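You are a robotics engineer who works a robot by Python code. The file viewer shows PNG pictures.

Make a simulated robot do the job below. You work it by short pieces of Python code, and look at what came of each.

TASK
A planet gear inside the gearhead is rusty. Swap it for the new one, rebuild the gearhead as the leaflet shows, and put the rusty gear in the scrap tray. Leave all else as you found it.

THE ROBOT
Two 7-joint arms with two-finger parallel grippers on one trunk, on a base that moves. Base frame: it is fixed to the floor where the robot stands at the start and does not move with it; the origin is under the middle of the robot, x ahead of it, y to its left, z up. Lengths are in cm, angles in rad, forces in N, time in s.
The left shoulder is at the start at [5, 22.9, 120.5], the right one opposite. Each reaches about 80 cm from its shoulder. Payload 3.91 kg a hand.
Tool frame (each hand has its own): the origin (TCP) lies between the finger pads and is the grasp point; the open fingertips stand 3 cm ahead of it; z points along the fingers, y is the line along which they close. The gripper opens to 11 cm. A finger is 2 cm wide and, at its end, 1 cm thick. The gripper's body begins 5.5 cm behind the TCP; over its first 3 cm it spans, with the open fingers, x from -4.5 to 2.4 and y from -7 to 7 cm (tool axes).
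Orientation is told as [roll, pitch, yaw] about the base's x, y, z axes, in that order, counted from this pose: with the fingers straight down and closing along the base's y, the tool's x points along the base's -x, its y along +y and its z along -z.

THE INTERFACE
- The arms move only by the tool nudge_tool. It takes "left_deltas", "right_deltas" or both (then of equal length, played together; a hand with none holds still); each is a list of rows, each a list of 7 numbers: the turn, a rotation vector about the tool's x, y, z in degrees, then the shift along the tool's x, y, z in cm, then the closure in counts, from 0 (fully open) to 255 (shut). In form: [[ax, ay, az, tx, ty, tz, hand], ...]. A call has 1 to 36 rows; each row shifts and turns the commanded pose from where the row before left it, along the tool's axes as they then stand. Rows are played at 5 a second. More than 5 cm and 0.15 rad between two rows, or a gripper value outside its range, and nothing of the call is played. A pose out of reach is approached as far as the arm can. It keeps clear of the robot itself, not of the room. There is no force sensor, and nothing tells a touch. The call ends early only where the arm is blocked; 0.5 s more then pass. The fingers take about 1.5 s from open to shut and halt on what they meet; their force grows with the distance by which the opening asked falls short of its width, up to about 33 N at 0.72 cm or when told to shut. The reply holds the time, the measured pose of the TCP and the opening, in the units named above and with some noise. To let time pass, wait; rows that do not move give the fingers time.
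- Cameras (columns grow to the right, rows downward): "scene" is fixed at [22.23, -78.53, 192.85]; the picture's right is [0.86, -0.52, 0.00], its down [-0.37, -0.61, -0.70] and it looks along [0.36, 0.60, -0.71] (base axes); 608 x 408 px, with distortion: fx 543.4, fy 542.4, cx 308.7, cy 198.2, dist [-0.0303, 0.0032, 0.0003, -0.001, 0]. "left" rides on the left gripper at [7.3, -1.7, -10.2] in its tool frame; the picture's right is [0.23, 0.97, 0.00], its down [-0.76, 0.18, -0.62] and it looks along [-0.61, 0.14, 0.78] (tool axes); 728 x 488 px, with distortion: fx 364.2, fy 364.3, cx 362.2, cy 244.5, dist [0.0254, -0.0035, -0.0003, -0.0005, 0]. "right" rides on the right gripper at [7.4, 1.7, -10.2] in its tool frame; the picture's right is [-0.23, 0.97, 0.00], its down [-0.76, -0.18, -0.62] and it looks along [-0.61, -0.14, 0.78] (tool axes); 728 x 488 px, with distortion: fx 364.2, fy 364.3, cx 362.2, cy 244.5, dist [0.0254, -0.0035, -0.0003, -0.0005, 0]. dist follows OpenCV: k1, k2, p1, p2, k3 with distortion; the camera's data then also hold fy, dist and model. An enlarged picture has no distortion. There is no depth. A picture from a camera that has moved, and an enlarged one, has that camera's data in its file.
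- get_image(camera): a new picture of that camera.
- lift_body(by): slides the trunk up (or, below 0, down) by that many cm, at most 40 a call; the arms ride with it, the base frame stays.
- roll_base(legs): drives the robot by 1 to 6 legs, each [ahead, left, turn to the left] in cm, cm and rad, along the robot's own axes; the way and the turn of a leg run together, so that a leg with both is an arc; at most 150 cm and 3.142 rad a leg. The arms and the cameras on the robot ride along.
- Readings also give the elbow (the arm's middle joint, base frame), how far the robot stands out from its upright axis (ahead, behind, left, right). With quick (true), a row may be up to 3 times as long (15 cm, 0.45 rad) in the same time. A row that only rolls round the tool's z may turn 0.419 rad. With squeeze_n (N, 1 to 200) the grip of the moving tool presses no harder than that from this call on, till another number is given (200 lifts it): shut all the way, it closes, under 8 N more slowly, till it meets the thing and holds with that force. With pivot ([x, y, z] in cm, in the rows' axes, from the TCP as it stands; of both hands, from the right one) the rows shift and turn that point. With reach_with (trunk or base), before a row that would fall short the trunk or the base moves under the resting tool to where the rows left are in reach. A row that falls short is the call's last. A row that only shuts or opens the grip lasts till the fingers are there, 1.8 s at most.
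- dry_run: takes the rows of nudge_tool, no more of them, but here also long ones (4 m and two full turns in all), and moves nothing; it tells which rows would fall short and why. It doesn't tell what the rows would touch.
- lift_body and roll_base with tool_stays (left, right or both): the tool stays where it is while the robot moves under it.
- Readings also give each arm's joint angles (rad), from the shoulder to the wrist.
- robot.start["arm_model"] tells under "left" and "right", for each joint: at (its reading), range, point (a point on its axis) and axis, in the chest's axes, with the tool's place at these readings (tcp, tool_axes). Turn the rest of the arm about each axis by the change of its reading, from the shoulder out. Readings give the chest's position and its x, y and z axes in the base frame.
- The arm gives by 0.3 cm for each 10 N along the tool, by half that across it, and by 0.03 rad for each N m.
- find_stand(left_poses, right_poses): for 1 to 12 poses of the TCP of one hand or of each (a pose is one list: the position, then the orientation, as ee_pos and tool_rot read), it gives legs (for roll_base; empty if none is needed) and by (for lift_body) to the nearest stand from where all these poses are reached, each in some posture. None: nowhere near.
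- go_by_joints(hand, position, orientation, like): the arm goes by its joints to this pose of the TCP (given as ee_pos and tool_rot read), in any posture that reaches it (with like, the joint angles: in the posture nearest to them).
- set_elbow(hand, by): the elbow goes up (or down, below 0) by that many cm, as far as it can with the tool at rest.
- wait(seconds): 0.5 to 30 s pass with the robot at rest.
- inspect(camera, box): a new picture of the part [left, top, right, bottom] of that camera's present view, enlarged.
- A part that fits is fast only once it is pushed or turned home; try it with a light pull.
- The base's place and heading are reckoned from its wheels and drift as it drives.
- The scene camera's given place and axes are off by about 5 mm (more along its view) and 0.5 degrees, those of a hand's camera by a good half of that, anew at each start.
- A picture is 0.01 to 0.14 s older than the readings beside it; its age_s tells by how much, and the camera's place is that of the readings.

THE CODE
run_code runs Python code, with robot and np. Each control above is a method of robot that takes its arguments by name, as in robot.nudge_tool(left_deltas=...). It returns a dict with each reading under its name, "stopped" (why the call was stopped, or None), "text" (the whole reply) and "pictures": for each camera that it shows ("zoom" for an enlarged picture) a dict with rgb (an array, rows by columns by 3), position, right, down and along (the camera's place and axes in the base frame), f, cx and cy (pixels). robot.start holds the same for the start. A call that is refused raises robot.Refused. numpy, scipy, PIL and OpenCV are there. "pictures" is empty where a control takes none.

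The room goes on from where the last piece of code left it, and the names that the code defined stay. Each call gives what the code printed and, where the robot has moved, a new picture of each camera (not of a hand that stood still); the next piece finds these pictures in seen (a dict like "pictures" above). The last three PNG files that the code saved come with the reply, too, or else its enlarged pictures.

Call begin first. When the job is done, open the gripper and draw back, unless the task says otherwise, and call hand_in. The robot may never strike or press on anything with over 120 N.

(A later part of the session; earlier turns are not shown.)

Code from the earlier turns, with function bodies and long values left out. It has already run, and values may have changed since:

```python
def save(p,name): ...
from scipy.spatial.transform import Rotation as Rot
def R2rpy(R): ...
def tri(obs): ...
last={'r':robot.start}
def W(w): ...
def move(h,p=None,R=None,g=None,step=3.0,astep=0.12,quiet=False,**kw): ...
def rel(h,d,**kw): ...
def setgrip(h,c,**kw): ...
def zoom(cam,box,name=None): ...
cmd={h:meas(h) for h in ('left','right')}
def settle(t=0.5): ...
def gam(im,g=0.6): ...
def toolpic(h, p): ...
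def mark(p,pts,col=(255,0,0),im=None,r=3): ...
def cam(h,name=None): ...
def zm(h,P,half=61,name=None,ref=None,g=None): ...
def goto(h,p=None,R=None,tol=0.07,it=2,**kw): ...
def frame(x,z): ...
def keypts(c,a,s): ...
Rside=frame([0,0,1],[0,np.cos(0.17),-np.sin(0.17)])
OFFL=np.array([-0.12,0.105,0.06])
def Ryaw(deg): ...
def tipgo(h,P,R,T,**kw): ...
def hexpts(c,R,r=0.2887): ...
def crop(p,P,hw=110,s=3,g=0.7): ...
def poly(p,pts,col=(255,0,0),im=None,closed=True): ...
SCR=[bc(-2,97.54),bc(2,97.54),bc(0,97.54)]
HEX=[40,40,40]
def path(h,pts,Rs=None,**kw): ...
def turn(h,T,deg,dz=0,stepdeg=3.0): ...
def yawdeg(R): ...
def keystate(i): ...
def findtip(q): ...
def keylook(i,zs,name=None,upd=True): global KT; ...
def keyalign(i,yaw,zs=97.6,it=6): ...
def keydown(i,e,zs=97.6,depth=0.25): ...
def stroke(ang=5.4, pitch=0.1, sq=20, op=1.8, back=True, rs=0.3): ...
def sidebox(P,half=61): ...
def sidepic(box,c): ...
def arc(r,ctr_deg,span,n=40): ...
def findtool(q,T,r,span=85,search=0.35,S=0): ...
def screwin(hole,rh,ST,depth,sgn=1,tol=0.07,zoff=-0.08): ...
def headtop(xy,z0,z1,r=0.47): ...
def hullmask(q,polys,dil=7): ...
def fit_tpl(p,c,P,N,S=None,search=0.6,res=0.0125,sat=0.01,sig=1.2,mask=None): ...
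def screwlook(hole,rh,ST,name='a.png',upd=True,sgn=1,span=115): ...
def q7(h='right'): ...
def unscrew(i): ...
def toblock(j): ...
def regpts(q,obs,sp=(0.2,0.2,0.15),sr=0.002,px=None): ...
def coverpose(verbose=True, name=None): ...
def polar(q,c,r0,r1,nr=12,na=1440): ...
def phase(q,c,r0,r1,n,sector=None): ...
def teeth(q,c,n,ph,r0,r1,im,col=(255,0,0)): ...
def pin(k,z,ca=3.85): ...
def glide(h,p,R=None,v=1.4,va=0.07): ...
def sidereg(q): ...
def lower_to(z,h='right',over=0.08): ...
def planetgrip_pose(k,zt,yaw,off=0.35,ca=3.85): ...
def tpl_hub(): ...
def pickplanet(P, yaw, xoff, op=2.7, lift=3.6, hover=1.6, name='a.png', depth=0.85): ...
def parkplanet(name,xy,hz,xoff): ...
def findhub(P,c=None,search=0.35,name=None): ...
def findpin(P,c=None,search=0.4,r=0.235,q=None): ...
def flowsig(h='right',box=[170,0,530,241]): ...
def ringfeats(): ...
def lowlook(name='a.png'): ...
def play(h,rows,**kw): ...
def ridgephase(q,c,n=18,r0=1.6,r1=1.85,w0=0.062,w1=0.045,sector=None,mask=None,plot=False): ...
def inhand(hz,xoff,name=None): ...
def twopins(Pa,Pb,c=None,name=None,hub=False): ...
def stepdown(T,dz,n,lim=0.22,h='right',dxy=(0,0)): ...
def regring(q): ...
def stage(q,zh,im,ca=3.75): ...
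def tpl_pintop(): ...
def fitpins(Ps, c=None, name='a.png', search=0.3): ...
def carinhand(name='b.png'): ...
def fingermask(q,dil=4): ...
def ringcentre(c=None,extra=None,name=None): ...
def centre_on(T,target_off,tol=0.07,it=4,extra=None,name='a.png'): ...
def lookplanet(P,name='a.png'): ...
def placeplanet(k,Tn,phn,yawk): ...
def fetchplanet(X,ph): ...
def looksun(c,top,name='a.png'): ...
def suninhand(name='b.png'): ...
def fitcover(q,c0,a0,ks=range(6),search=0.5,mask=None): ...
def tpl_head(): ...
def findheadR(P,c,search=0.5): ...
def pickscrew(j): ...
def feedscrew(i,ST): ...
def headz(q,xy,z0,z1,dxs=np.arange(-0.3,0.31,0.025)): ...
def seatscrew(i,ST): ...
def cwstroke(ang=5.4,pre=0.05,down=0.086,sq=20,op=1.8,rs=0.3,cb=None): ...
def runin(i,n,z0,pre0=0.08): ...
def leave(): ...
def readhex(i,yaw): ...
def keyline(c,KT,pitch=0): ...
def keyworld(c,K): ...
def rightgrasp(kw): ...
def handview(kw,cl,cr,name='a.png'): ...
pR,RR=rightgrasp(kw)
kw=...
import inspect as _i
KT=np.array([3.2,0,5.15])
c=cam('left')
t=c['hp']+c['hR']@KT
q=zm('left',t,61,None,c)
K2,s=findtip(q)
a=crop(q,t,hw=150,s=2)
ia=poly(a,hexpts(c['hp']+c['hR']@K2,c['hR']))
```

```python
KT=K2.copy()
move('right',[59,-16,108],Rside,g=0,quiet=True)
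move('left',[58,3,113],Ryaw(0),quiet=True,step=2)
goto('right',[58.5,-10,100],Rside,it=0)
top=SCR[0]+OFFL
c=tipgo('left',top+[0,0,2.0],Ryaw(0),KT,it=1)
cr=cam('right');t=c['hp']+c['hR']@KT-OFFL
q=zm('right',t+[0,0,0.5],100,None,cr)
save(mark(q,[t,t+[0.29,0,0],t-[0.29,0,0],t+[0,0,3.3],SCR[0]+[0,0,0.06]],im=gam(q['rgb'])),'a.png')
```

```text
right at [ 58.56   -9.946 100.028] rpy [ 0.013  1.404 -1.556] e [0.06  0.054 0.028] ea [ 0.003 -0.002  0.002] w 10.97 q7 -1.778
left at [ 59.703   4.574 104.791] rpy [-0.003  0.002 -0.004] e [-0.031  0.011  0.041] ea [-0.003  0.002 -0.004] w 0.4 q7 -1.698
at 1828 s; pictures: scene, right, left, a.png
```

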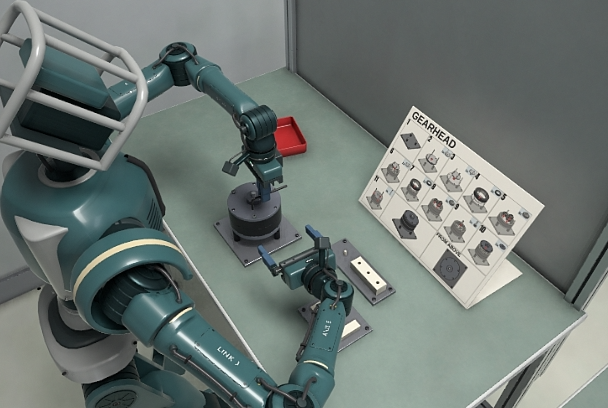

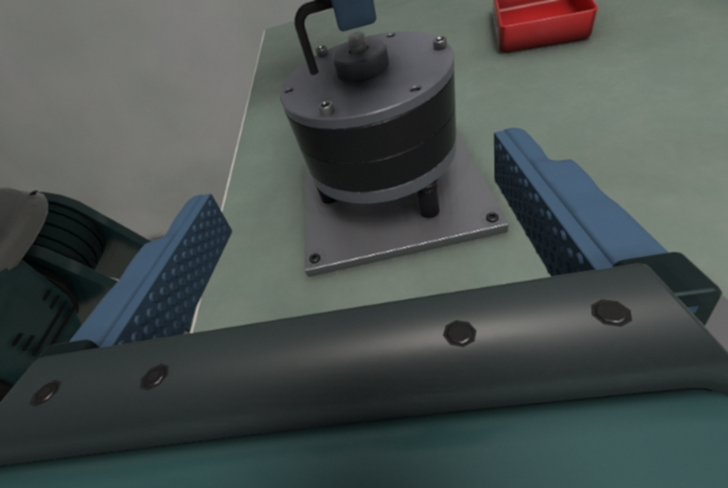

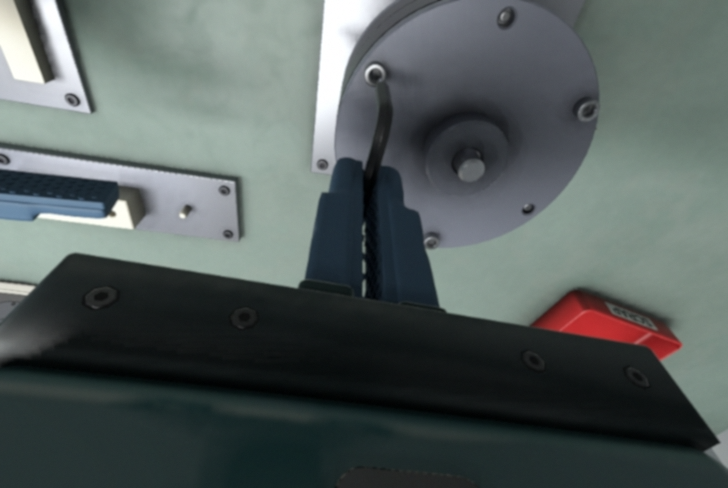

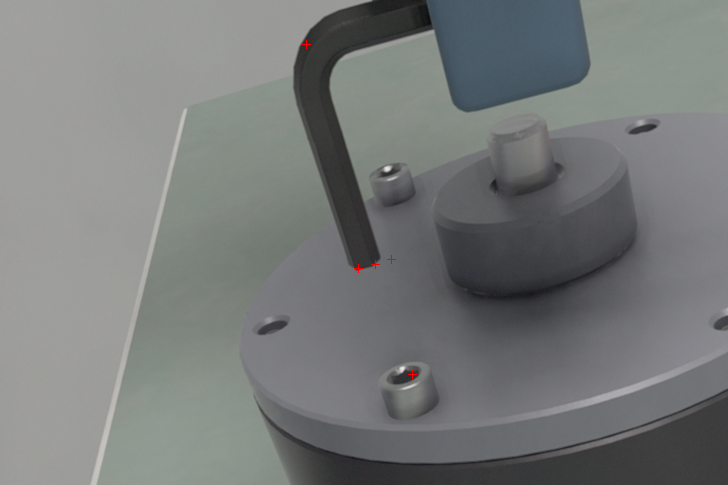

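```python
a=readhex(0,91.7)
HEX[0]=a
y=a+30+60*round((91.7-a-30)/60);print('yaw',y)
e=keyalign(0,y,it=4)
```

```text
left at [ 56.373   7.67  108.8  ] rpy [ 0.002 -0.002  1.598] e [-0.04  -0.032  0.05 ] ea [ 0.002  0.002 -0.003] w 0.4 q7 -0.054
left at [ 56.486   7.623 105.94 ] rpy [ 0.004 -0.001  1.598] e [ 0.073 -0.08  -0.01 ] ea [ 0.001  0.004 -0.003] w 0.4 q7 -0.044
hex 0 [56.636  4.264 97.6  ] 0.25028457512033 3.5565636827337914 0.8183626532554626
yaw 93.55656368273378
left at [ 56.448   7.774 104.061] rpy [ 0.003 -0.003  1.635] e [0.138 0.077 0.051] ea [0.003 0.003 0.002] w 0.4 q7 0.0
  KT [ 3.178 -0.039  5.15 ] 0.66 head [-0.032  0.038  0.12 ] 0.84 err [0.036 0.166 1.241]
  KT [ 3.178 -0.039  5.15 ] 0 head [-0.101  0.     0.12 ] 0.83 err [0.032 0.131 0.446]
  KT [ 3.178 -0.039  5.15 ] 0 head [-0.005 -0.042  0.12 ] 0.81 err [ 0.067 -0.015  0.456]
  KT [ 3.178 -0.039  5.15 ] 0 head [-0.092 -0.038  0.12 ] 0.82 err [-0.013  0.033  0.411]
at 1839 s; pictures: scene, left, c.png, a.png
```

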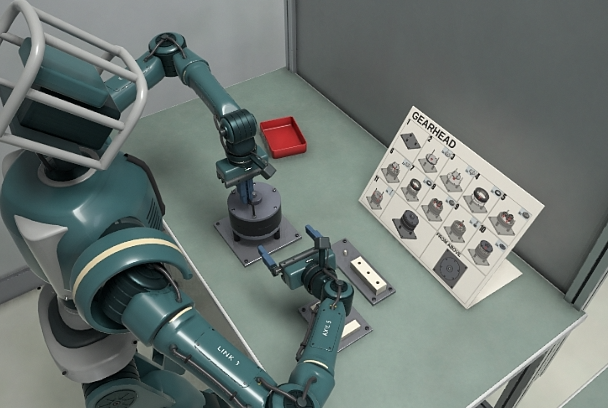

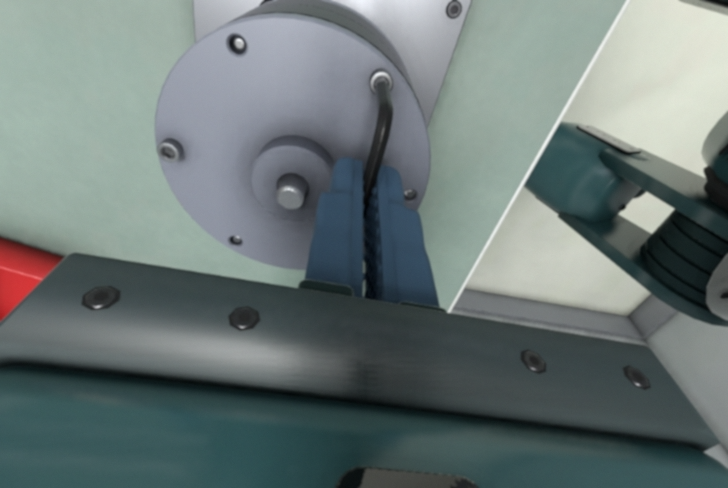

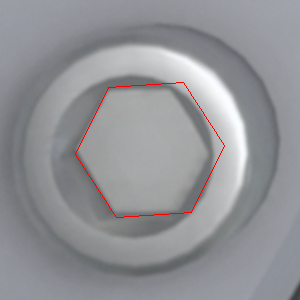

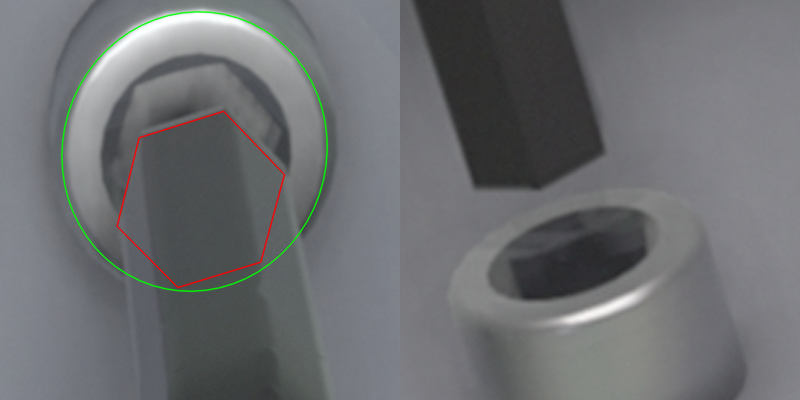

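```python
e=keydown(0,e,depth=0.27);keystate(0)
```

```text
KT [ 3.178 -0.039  5.15 ] 0 head [-0.097 -0.061  0.12 ] 0.82 err [ 0.003  0.013 -0.189]
  cmd yaw 93.6 yaw 93.7 rp [ 0.003 -0.003] tip [ 0.017 -0.157 -0.119] w 0.4
at 1842 s; pictures: scene, left, b.png
```

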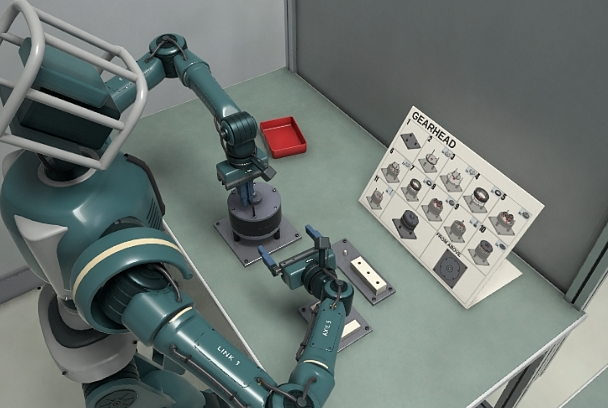

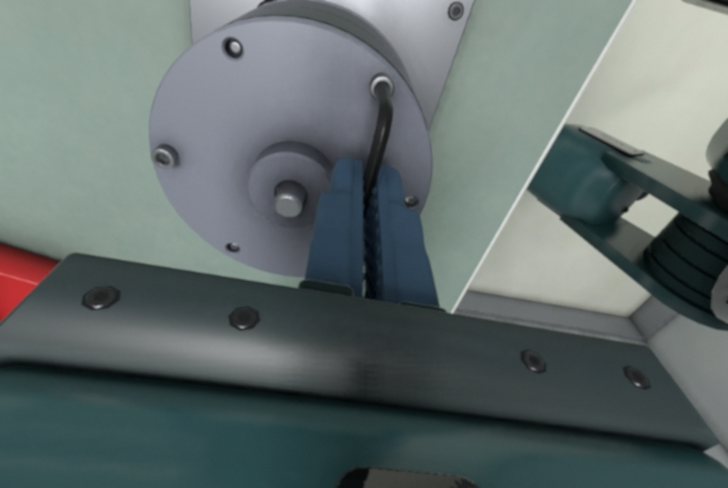

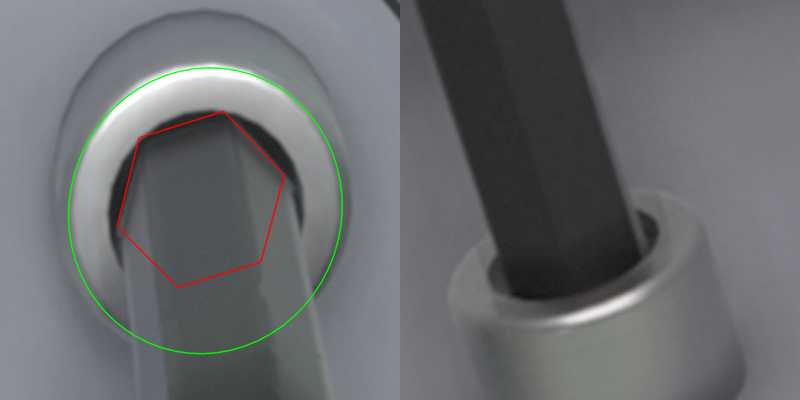

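```python
rel('left',[0,0,-0.1],step=0.1,quiet=True);keystate(0)
def tighten(i,n,d=6):
    for k in range(n):
        turn('left',KT,-d,0,2.0);c=keystate(i)
        lag=(yawdeg(c['hR'])-yawdeg(cmd['left'][1])+180)%360-180
        if lag>0.8 or last['r']['left_gripper_width']>0.445: print('stall?',lag);break
    return keylook(i,97.6,'b.png',upd=False)
tighten(0,5);
```

```text
cmd yaw 93.6 yaw 93.6 rp [ 0.003 -0.002] tip [ 0.127 -0.114 -0.419] w 0.4
  cmd yaw 87.6 yaw 87.4 rp [-0.004  0.004] tip [ 0.065 -0.091 -0.383] w 0.4
  cmd yaw 81.6 yaw 81.7 rp [0.002 0.004] tip [ 0.011 -0.037 -0.293] w 0.4
  cmd yaw 75.6 yaw 75.6 rp [0.003 0.001] tip [ 0.043 -0.095 -0.321] w 0.4
  cmd yaw 69.6 yaw 69.9 rp [-0.005 -0.001] tip [ 0.073 -0.117 -0.207] w 0.4
  cmd yaw 63.6 yaw 63.8 rp [ 0.003 -0.001] tip [ 0.03  -0.175 -0.37 ] w 0.4
  KT [ 3.178 -0.039  5.15 ] 0 head [-0.092 -0.111  0.12 ] 0.72 err [ 0.002  0.04  -0.43 ]
at 1850 s; pictures: scene, left, b.png
```

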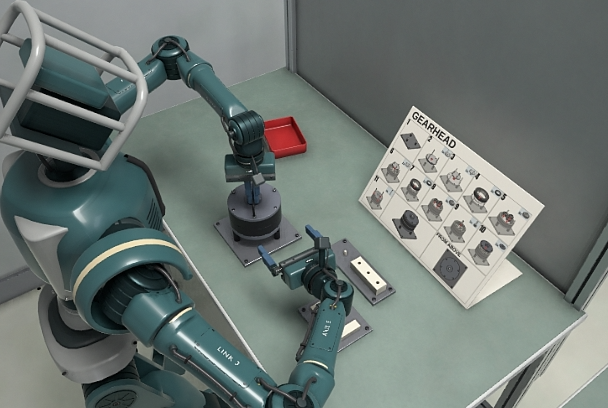

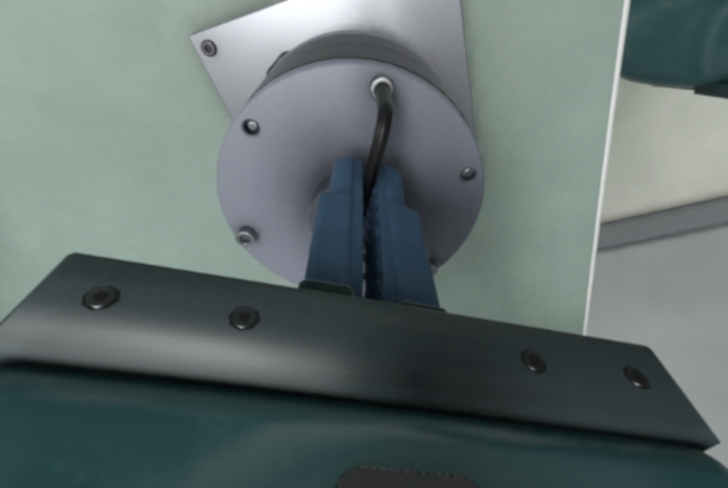

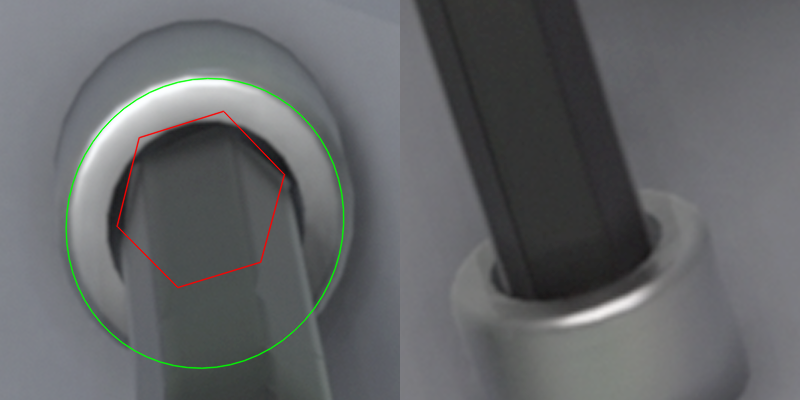

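```python
tighten(0,8);
```

```text
cmd yaw 57.6 yaw 57.6 rp [-0.005 -0.001] tip [ 0.048 -0.157 -0.357] w 0.4
  cmd yaw 51.6 yaw 51.8 rp [-0.004  0.001] tip [ 0.078 -0.205 -0.287] w 0.4
  cmd yaw 45.6 yaw 45.9 rp [-0.003 -0.006] tip [ 0.011 -0.234 -0.348] w 0.4
  cmd yaw 39.6 yaw 39.9 rp [-0.006  0.002] tip [ 0.059 -0.156 -0.274] w 0.4
  cmd yaw 33.6 yaw 33.6 rp [-0.005  0.002] tip [ 0.027 -0.083 -0.309] w 0.4
  cmd yaw 27.6 yaw 27.8 rp [-0.001 -0.003] tip [ 0.048 -0.177 -0.363] w 0.4
  cmd yaw 21.6 yaw 21.9 rp [-0.002 -0.007] tip [ 0.013 -0.234 -0.416] w 0.4
  cmd yaw 15.6 yaw 15.9 rp [-0.004 -0.007] tip [-0.011 -0.182 -0.258] w 0.38
  KT [ 3.178 -0.039  5.15 ] 0 head [-0.132 -0.095  0.12 ] 0.62 err [ 0.001  0.019 -0.318]
at 1861 s; pictures: scene, left, b.png
```

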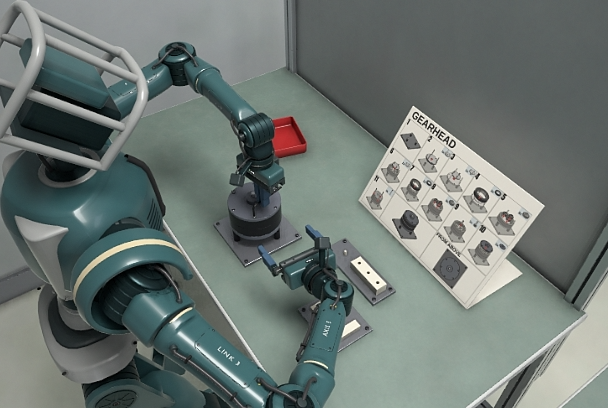

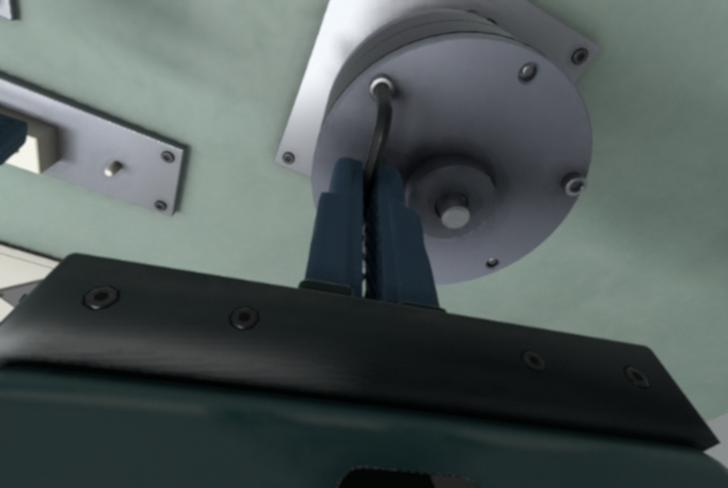

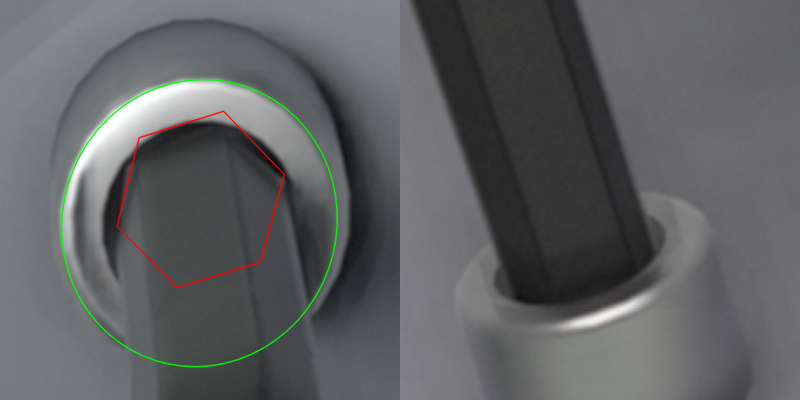

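```python
tighten(0,5,4);
```

```text
cmd yaw 11.6 yaw 11.8 rp [-0.005 -0.006] tip [ 0.078 -0.149 -0.324] w 0.38
  cmd yaw 7.6 yaw 7.9 rp [-0.002 -0.003] tip [ 0.02  -0.145 -0.308] w 0.36
  cmd yaw 3.6 yaw 4.0 rp [-0.002 -0.004] tip [ 0.036 -0.209 -0.443] w 0.39
  cmd yaw -0.4 yaw -0.4 rp [-0.    -0.002] tip [ 0.034 -0.155 -0.373] w 0.39
  cmd yaw -4.4 yaw -4.2 rp [-0.    -0.001] tip [ 0.095 -0.201 -0.293] w 0.39
  KT [ 3.178 -0.039  5.15 ] 0 head [-0.04  -0.118  0.12 ] 0.58 err [ 0.014  0.022 -0.353]
at 1867 s; pictures: scene, left, b.png
```

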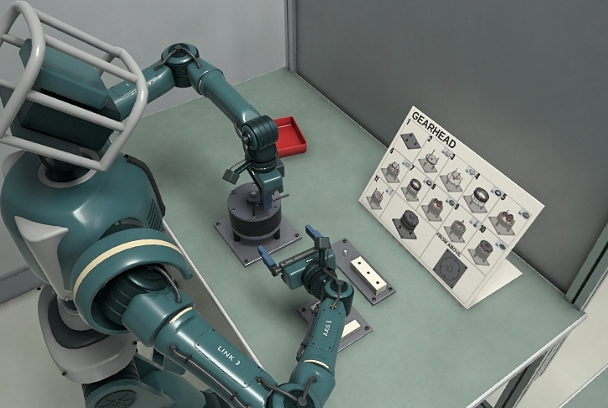

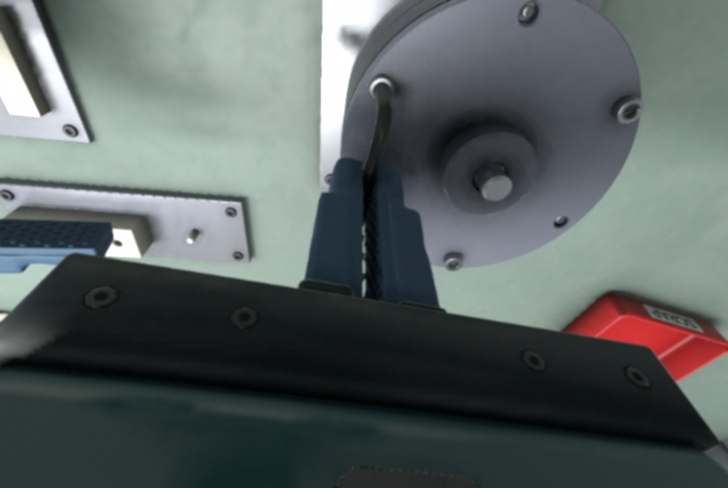

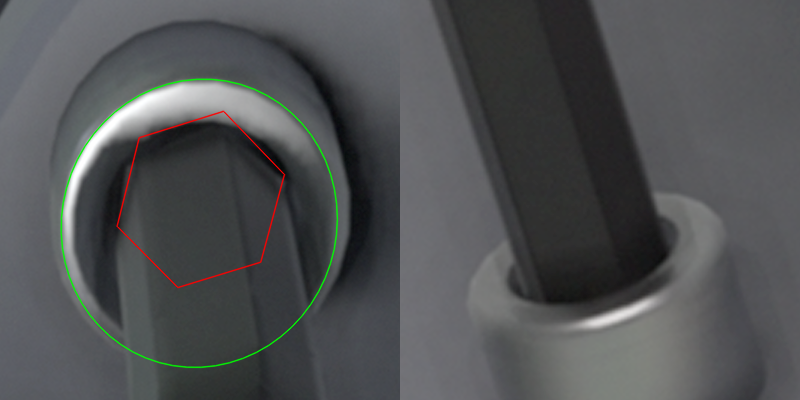

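```python
tighten(0,8,5);
```

```text
cmd yaw -9.4 yaw -9.1 rp [-0.001 -0.   ] tip [ 0.027 -0.189 -0.359] w 0.39
  cmd yaw -14.4 yaw -14.0 rp [ 0.    -0.001] tip [ 0.029 -0.154 -0.318] w 0.39
  cmd yaw -19.4 yaw -19.2 rp [ 0.001 -0.004] tip [ 0.014 -0.123 -0.29 ] w 0.39
  cmd yaw -24.4 yaw -24.1 rp [-0.005 -0.005] tip [ 0.056 -0.207 -0.285] w 0.39
  cmd yaw -29.4 yaw -29.2 rp [-0.006 -0.009] tip [-0.    -0.124 -0.398] w 0.39
  cmd yaw -34.4 yaw -34.0 rp [-0.004 -0.004] tip [ 0.04  -0.176 -0.319] w 0.39
  cmd yaw -39.4 yaw -39.1 rp [-0.004 -0.005] tip [ 0.038 -0.195 -0.329] w 0.39
  cmd yaw -44.4 yaw -43.9 rp [-0.003 -0.005] tip [-0.083 -0.209 -0.358] w 0.39
  KT [ 3.178 -0.039  5.15 ] 0 head [-0.356 -0.033  0.12 ] 0.52 err [ 0.153 -0.071 -0.418]
at 1878 s; pictures: scene, left, b.png
```

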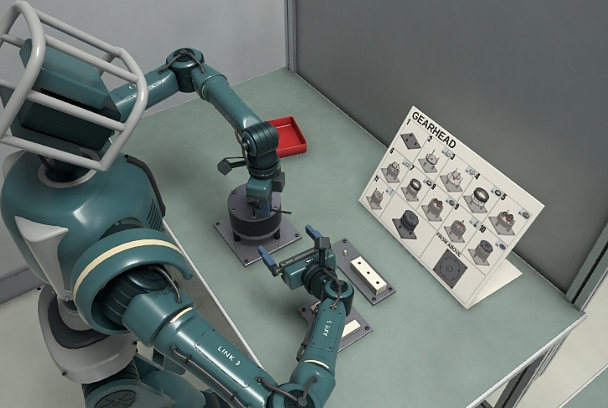

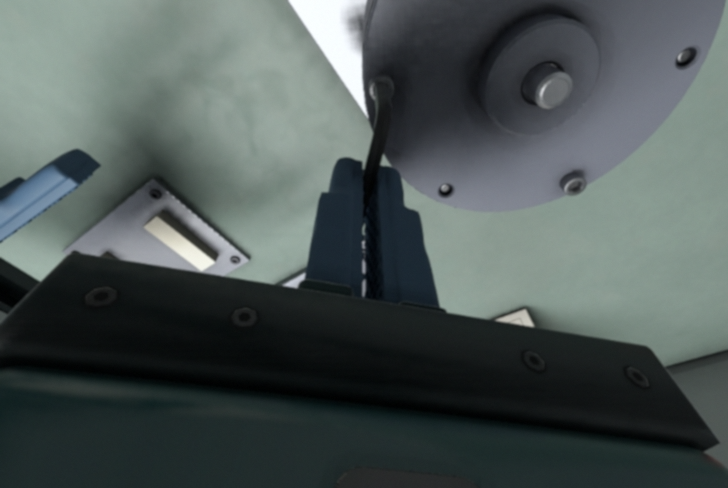

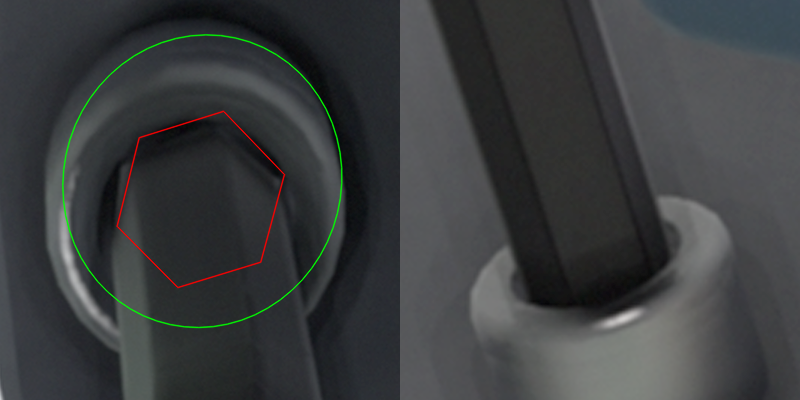

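```python
def keyout(back=3):
    turn('left',KT,back,0,1.5);settle(0.5)
    rel('left',[0,0,0.9],step=0.2,quiet=True);rel('left',[0,0,3],step=1,quiet=True)
keyout()
turn('left',KT,150-yawdeg(cmd['left'][1]),1.0,6.0)
a=readhex(0,139);HEX[0]=a
y=a+30+60*round((139-a-30)/60);print('yaw',y)
e=keyalign(0,y,it=4)
```

```text
left at [ 54.282   6.846 108.858] rpy [-0.003  0.002  2.426] e [0.157 0.269 0.108] ea [ 0.001 -0.003 -0.   ] w 0.0 q7 0.82
left at [ 54.228   6.66  105.98 ] rpy [-0.003  0.001  2.427] e [0.103 0.083 0.03 ] ea [ 0.002 -0.003  0.001] w 0.0 q7 0.84
hex 0 [56.555  4.356 97.6  ] 0.2753110194836903 53.82581177950226 0.6908940076828003
yaw 143.82581177950226
left at [ 53.951   6.468 104.02 ] rpy [ 0.004 -0.003  2.513] e [-0.009  0.103  0.01 ] ea [-0.002  0.005  0.002] w 0.0 q7 0.946
  KT [ 3.178 -0.039  5.15 ] 0.52 head [-0.146  0.029  0.12 ] 0.61 err [-0.003  0.174  1.202]
  KT [ 3.178 -0.039  5.15 ] 0 head [-0.154 -0.017  0.12 ] 0.67 err [0.02  0.166 0.547]
  KT [ 3.178 -0.039  5.15 ] 0 head [-0.163 -0.105  0.12 ] 0.64 err [ 0.03  -0.022  0.396]
at 1895 s; pictures: scene, left, c.png, a.png
```

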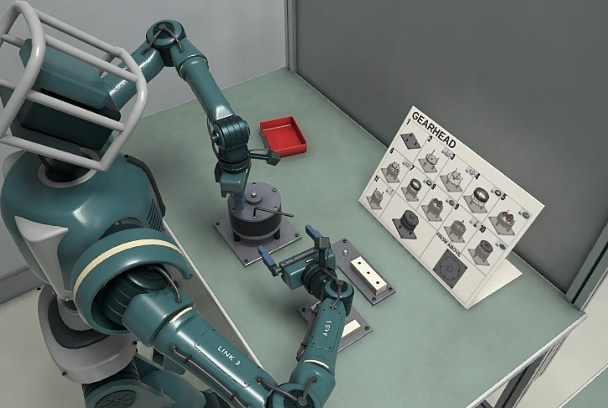

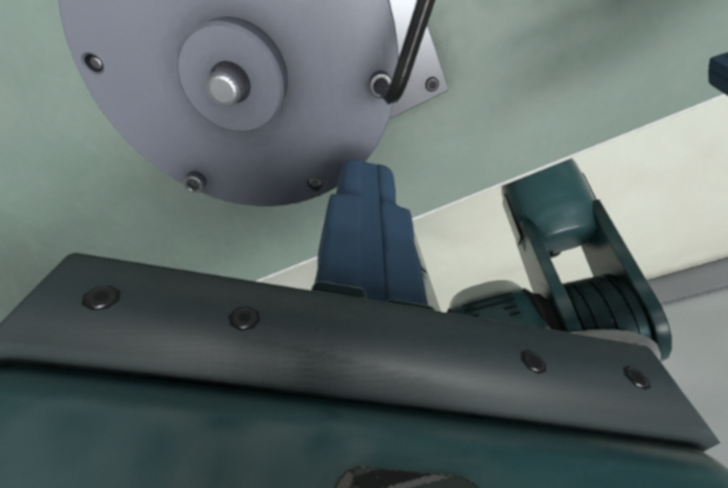

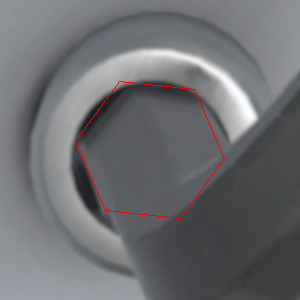

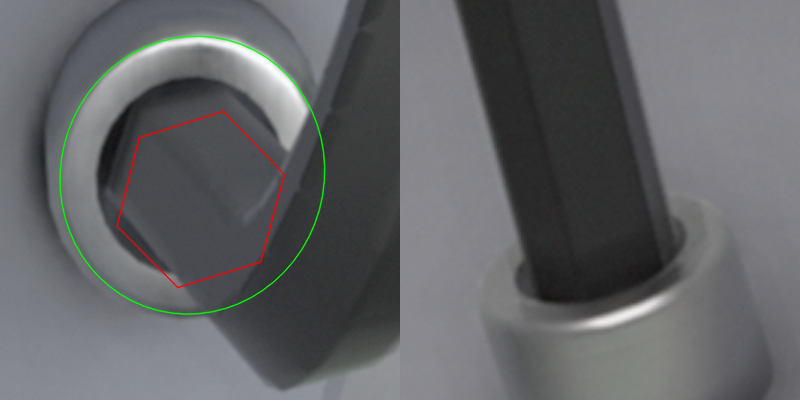

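```python
rel('left',[0,0,7],step=1.5,quiet=True)
setgrip('left',W(2.0))
turn('left',KT,-44-yawdeg(cmd['left'][1]),0,6.5)
settle()
cl=cam('left');cr=cam('right')
d=np.array([np.cos(np.radians(-44)),np.sin(np.radians(-44)),0])
tip=np.r_[SCR[0][:2],97.25]
kw=(tip+[0,0,3.3],d,np.array([0,0,-1.]))
q1=zm('left',kw[0]+OFFL+1*d,160,None,cl);q2=zm('right',kw[0]+4*d-[0,0,1],330,None,cr)
save(mark(q1,[p+OFFL for p in keypts(*kw)],im=gam(q1['rgb'])),'a.png');save(mark(q2,keypts(*kw),im=gam(q2['rgb'])),'b.png')
```

```text
left width 2.02
at 1904 s; pictures: scene, left, a.png, b.png
```

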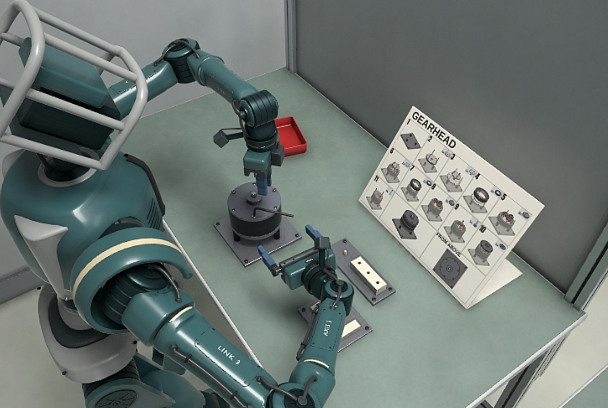

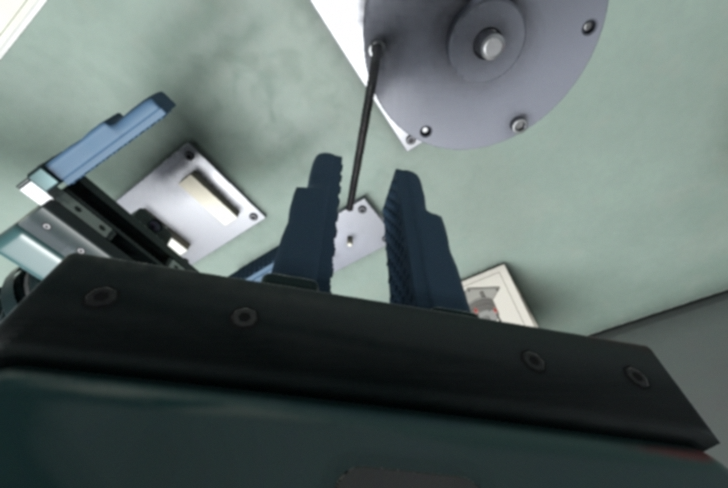

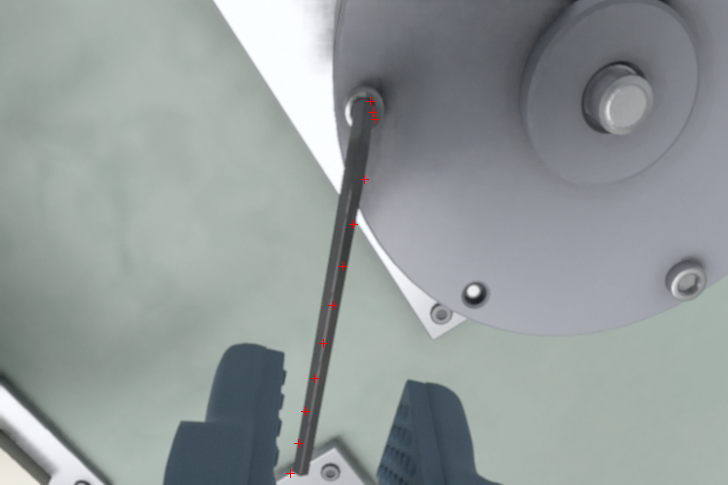

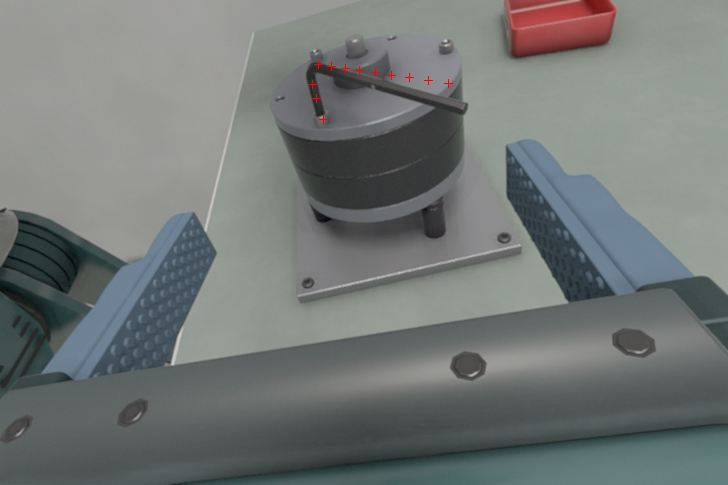

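```python
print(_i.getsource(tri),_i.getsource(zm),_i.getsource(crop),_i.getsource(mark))
E0=tri([(q1,(301,470)),(q2,(465,108))]) if False else None
cl=cam('left');cr=cam('right')
Eg=np.array([63.9,-2.2,99.5])
q1=zm('left',Eg+OFFL,61,None,cl);q2=zm('right',Eg,90,None,cr);q3=zm('right',tip+[0,0,2],90,None,cr)
save(mark(q1,[Eg+OFFL],im=gam(q1['rgb'])),'a.png');save(mark(q2,[Eg],im=gam(q2['rgb'])),'b.png');save(mark(q3,[tip,tip+[0,0,3.3]],im=gam(q3['rgb'])),'c.png')
```

```text
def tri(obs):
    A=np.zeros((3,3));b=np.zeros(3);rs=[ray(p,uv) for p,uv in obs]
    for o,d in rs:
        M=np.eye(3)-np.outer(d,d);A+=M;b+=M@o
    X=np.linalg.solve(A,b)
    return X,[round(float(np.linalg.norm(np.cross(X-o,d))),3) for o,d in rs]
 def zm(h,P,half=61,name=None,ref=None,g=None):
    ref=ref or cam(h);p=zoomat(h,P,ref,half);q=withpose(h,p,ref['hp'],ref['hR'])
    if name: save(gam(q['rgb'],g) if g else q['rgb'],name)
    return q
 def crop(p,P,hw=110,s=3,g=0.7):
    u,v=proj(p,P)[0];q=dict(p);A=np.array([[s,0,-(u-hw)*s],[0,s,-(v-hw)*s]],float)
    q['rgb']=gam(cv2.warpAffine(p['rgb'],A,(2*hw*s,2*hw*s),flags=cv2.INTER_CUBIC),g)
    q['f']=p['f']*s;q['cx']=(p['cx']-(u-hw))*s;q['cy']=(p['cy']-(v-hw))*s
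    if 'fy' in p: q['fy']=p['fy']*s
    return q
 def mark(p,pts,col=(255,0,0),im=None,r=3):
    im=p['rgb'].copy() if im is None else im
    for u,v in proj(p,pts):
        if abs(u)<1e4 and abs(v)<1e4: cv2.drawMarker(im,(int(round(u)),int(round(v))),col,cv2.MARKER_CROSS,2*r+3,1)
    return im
at 1904 s; pictures: a.png, b.png, c.png
```

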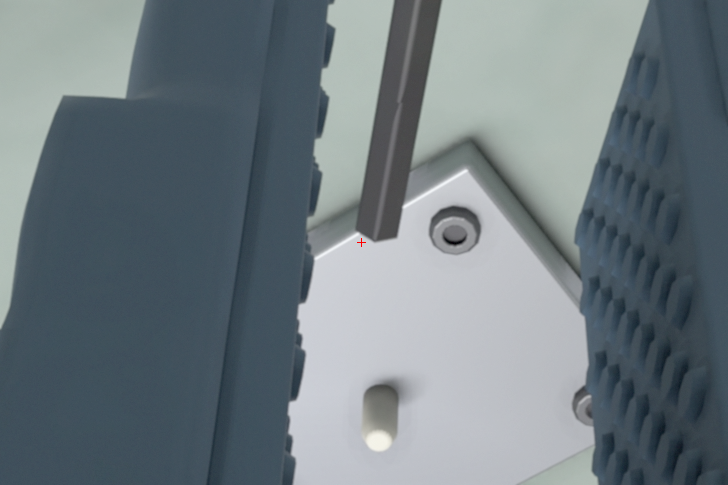

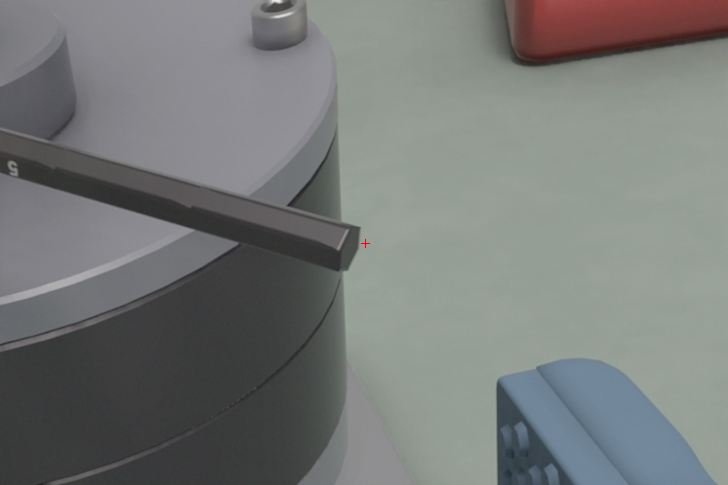

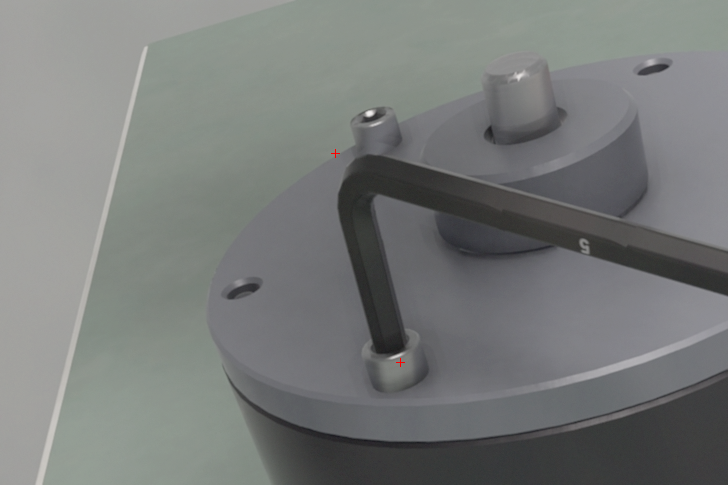

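```python
q2s=dict(q2);q2s['position']=q2['position']+OFFL+[0.08,0,0]
E,res=tri([(q1,(378,237)),(q2s,(349,249))]);print(E,res)
T0=np.r_[SCR[0][:2]+[-0.09,-0.05],97.3]
v=E-T0;Ld=np.linalg.norm(v);L=np.sqrt(Ld**2-3.3**2);print('L',L)
el=np.arctan2(v[2],np.hypot(*v[:2]))-np.arctan2(3.3,L);az=np.arctan2(v[1],v[0]);print(np.degrees([el,az]))
a_=np.array([np.cos(az)*np.cos(el),np.sin(az)*np.cos(el),np.sin(el)]);s_=np.array([np.cos(az)*np.sin(el),np.sin(az)*np.sin(el),-np.cos(el)])
kwL=(T0-3.3*s_,a_,s_)
q1=zm('left',kwL[0]+3*a_,110,None,cl);q3=zm('right',kwL[0]+3*a_,150,None,cr)
save(mark(q1,keypts(*kwL),im=gam(q1['rgb'])),'a.png');save(mark(q3,[p-OFFL-[0.08,0,0] for p in keypts(*kwL)],im=gam(q3['rgb'])),'b.png')
```

```text
[63.782 -1.916 99.466] [0.079, 0.079]
L 9.22752023179588
[ -6.909 -41.092]
at 1904 s; pictures: a.png, b.png
```

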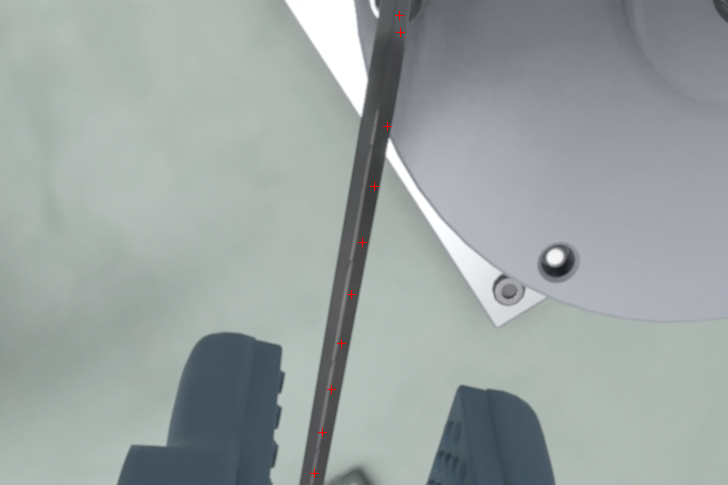

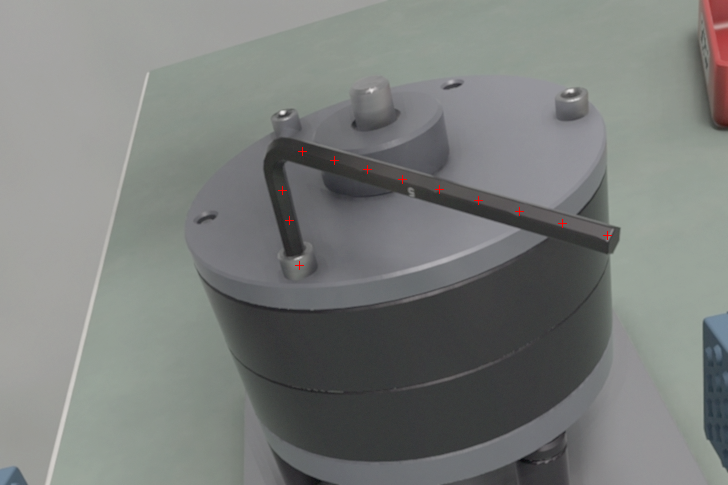

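```python
Rg=frame(-a_,s_);print(Rg,R2rpy(Rg))
KT=np.array([3.2,0,4.85])
c=tipgo('left',T0-3*s_,Rg,KT,it=0)
c=tipgo('left',T0,Rg,KT,it=1,step=0.6)
cr=cam('right')
q1=zm('left',T0+[0,0,1.5]+a_,110,None,c);q3=zm('right',kwL[0]+3*a_,150,None,cr)
kk=(c['hp']+c['hR']@(KT-[0,0,3.3]),-c['hR'][:,0],c['hR'][:,2])
save(mark(q1,keypts(*kk),im=gam(q1['rgb'])),'a.png');save(mark(q3,[p-OFFL-[0.08,0,0] for p in keypts(*kk)],im=gam(q3['rgb'])),'b.png')
```

```text
[[-0.748  0.657 -0.091]
 [ 0.653  0.754  0.079]
 [ 0.12  -0.    -0.993]] [-0.     0.121 -0.717]
left at [ 59.639   1.578 104.735] rpy [-0.004  0.125 -0.718] e [-0.046 -0.079  0.027] ea [-0.     0.006 -0.   ] w 2.02 q7 -2.424
left at [ 59.381   1.897 101.751] rpy [-0.003  0.115 -0.717] e [-0.032  0.003  0.021] ea [-0.006 -0.003  0.001] w 2.02 q7 -2.416
at 1909 s; pictures: scene, left, a.png, b.png
```

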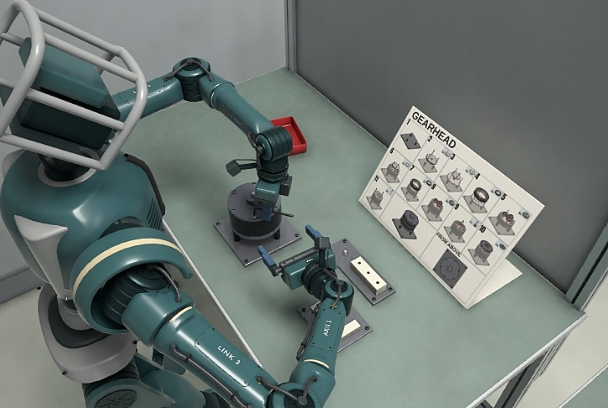

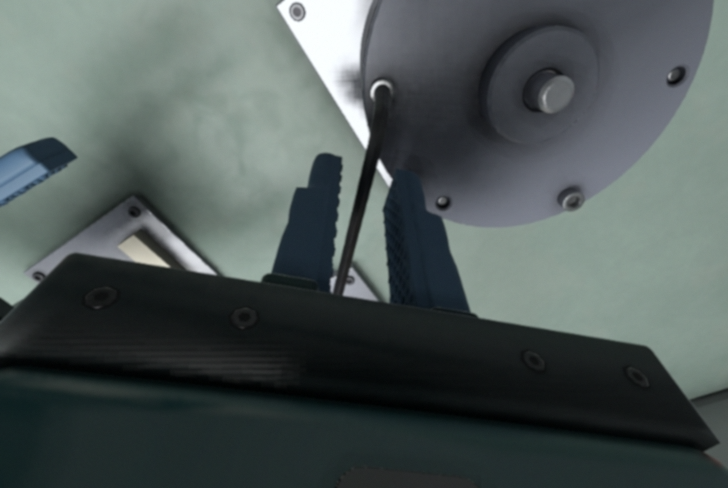

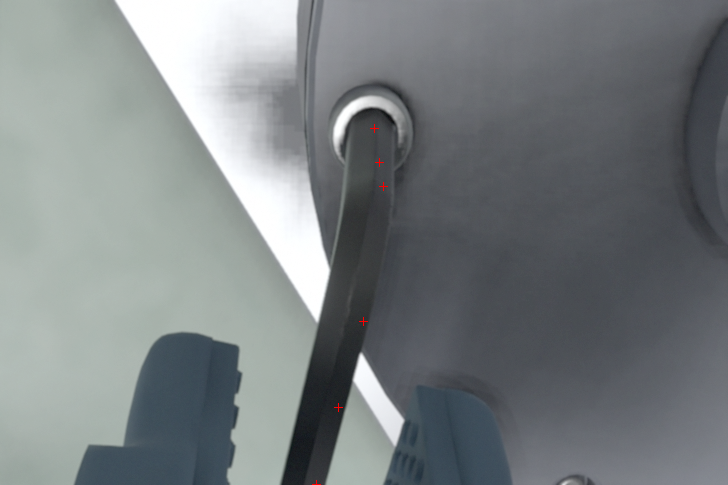

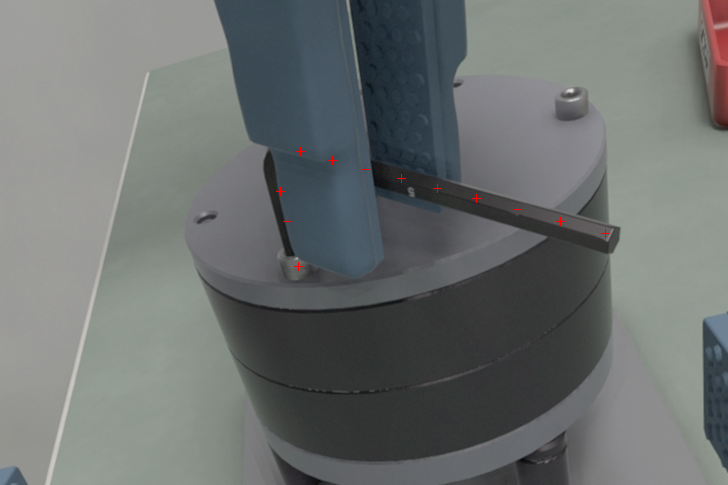

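```python
setgrip('left',255)
p,R=cmd['left'];tp=p+R@KT;R1=Ryaw(-41.5)
rv=Rot.from_matrix(R.T@R1).as_rotvec();Rs=[R@Rot.from_rotvec(rv*k/5).as_matrix() for k in range(1,6)]
path('left',[tp-Rk_@KT for Rk_ in Rs],Rs);keystate(0)
e,c=keylook(0,97.6,'b.png',upd=False)
cr=cam('right');q3=zm('right',kwL[0]+3*a_,150,None,cr)
kk=(c['hp']+c['hR']@(KT-[0,0,3.3]),-c['hR'][:,0],c['hR'][:,2])
save(mark(q3,[p-OFFL-[0.08,0,0] for p in keypts(*kk)],im=gam(q3['rgb'])),'c.png')
```

```text
left width 0.36
  cmd yaw -41.5 yaw -41.1 rp [-0.    -0.001] tip [-0.    -0.116 -0.253] w 0.36
  KT [3.2  0.   4.85] 0 head [-0.207  0.037  0.12 ] 0.52 err [ 0.087 -0.048 -0.313]
at 1911 s; pictures: scene, left, b.png, c.png
```

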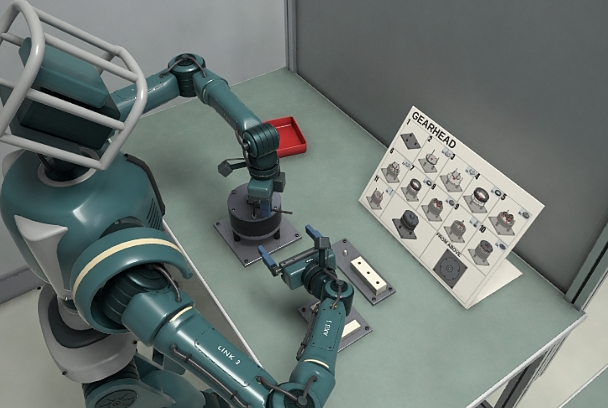

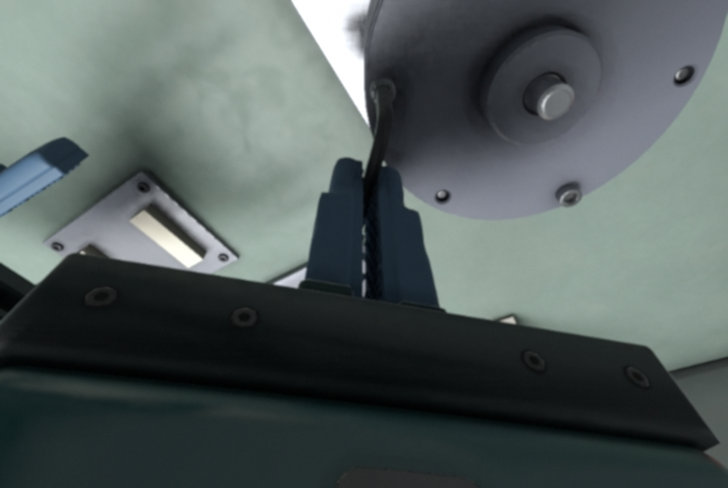

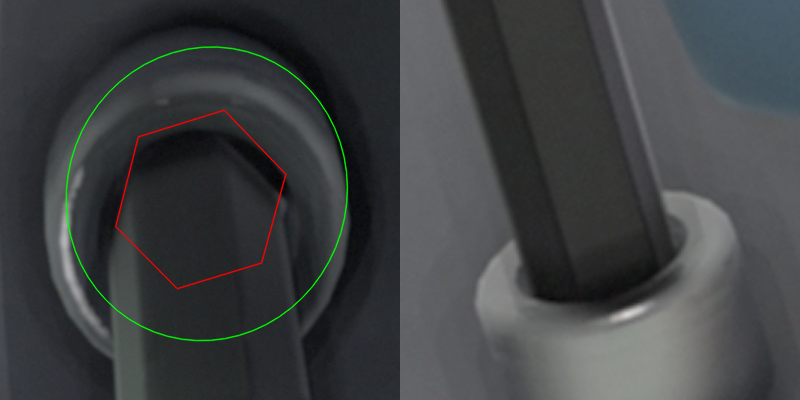

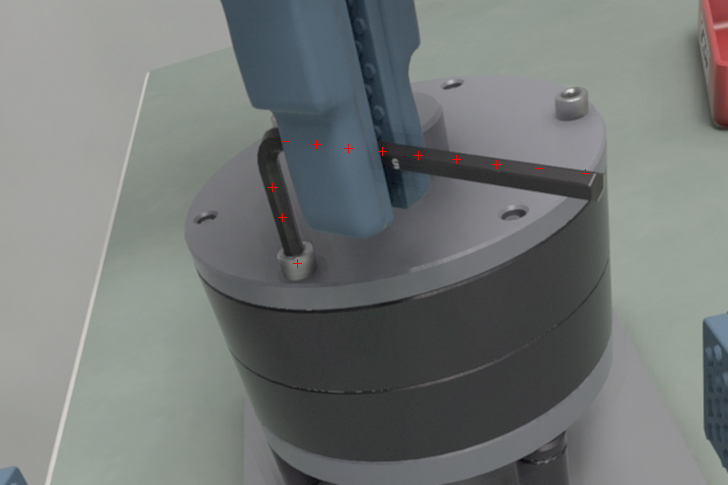

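```python
def keypic(name=None):
    c=cam('left');q=zm('left',c['hp']+c['hR']@(KT-[0.3,0,1.6]),61,None,c)
    cr=cam('right');t=c['hp']+c['hR']@KT-OFFL;q3=zm('right',t+[0,0,1.5]-2*c['hR'][:,0],110,None,cr)
    kk=(t-3.3*c['hR'][:,2],-c['hR'][:,0],c['hR'][:,2])
    a=gam(q['rgb'])[:,214:514];b=mark(q3,keypts(*kk),im=gam(q3['rgb']))
    im=np.hstack([a,b])
    if name: save(im,name)
    return im
turn('left',KT,3.0,0,1.0);keystate(0);keypic('a.png')
rel('left',[0,0,0.25],step=0.1,quiet=True);keystate(0);keypic('b.png');
```

```text
cmd yaw -38.5 yaw -38.3 rp [-0.    -0.002] tip [ 0.011 -0.144 -0.303] w 0.36
  cmd yaw -38.5 yaw -38.3 rp [-0.001 -0.   ] tip [ 0.007 -0.111 -0.024] w 0.36
at 1914 s; pictures: scene, left, a.png, b.png
```

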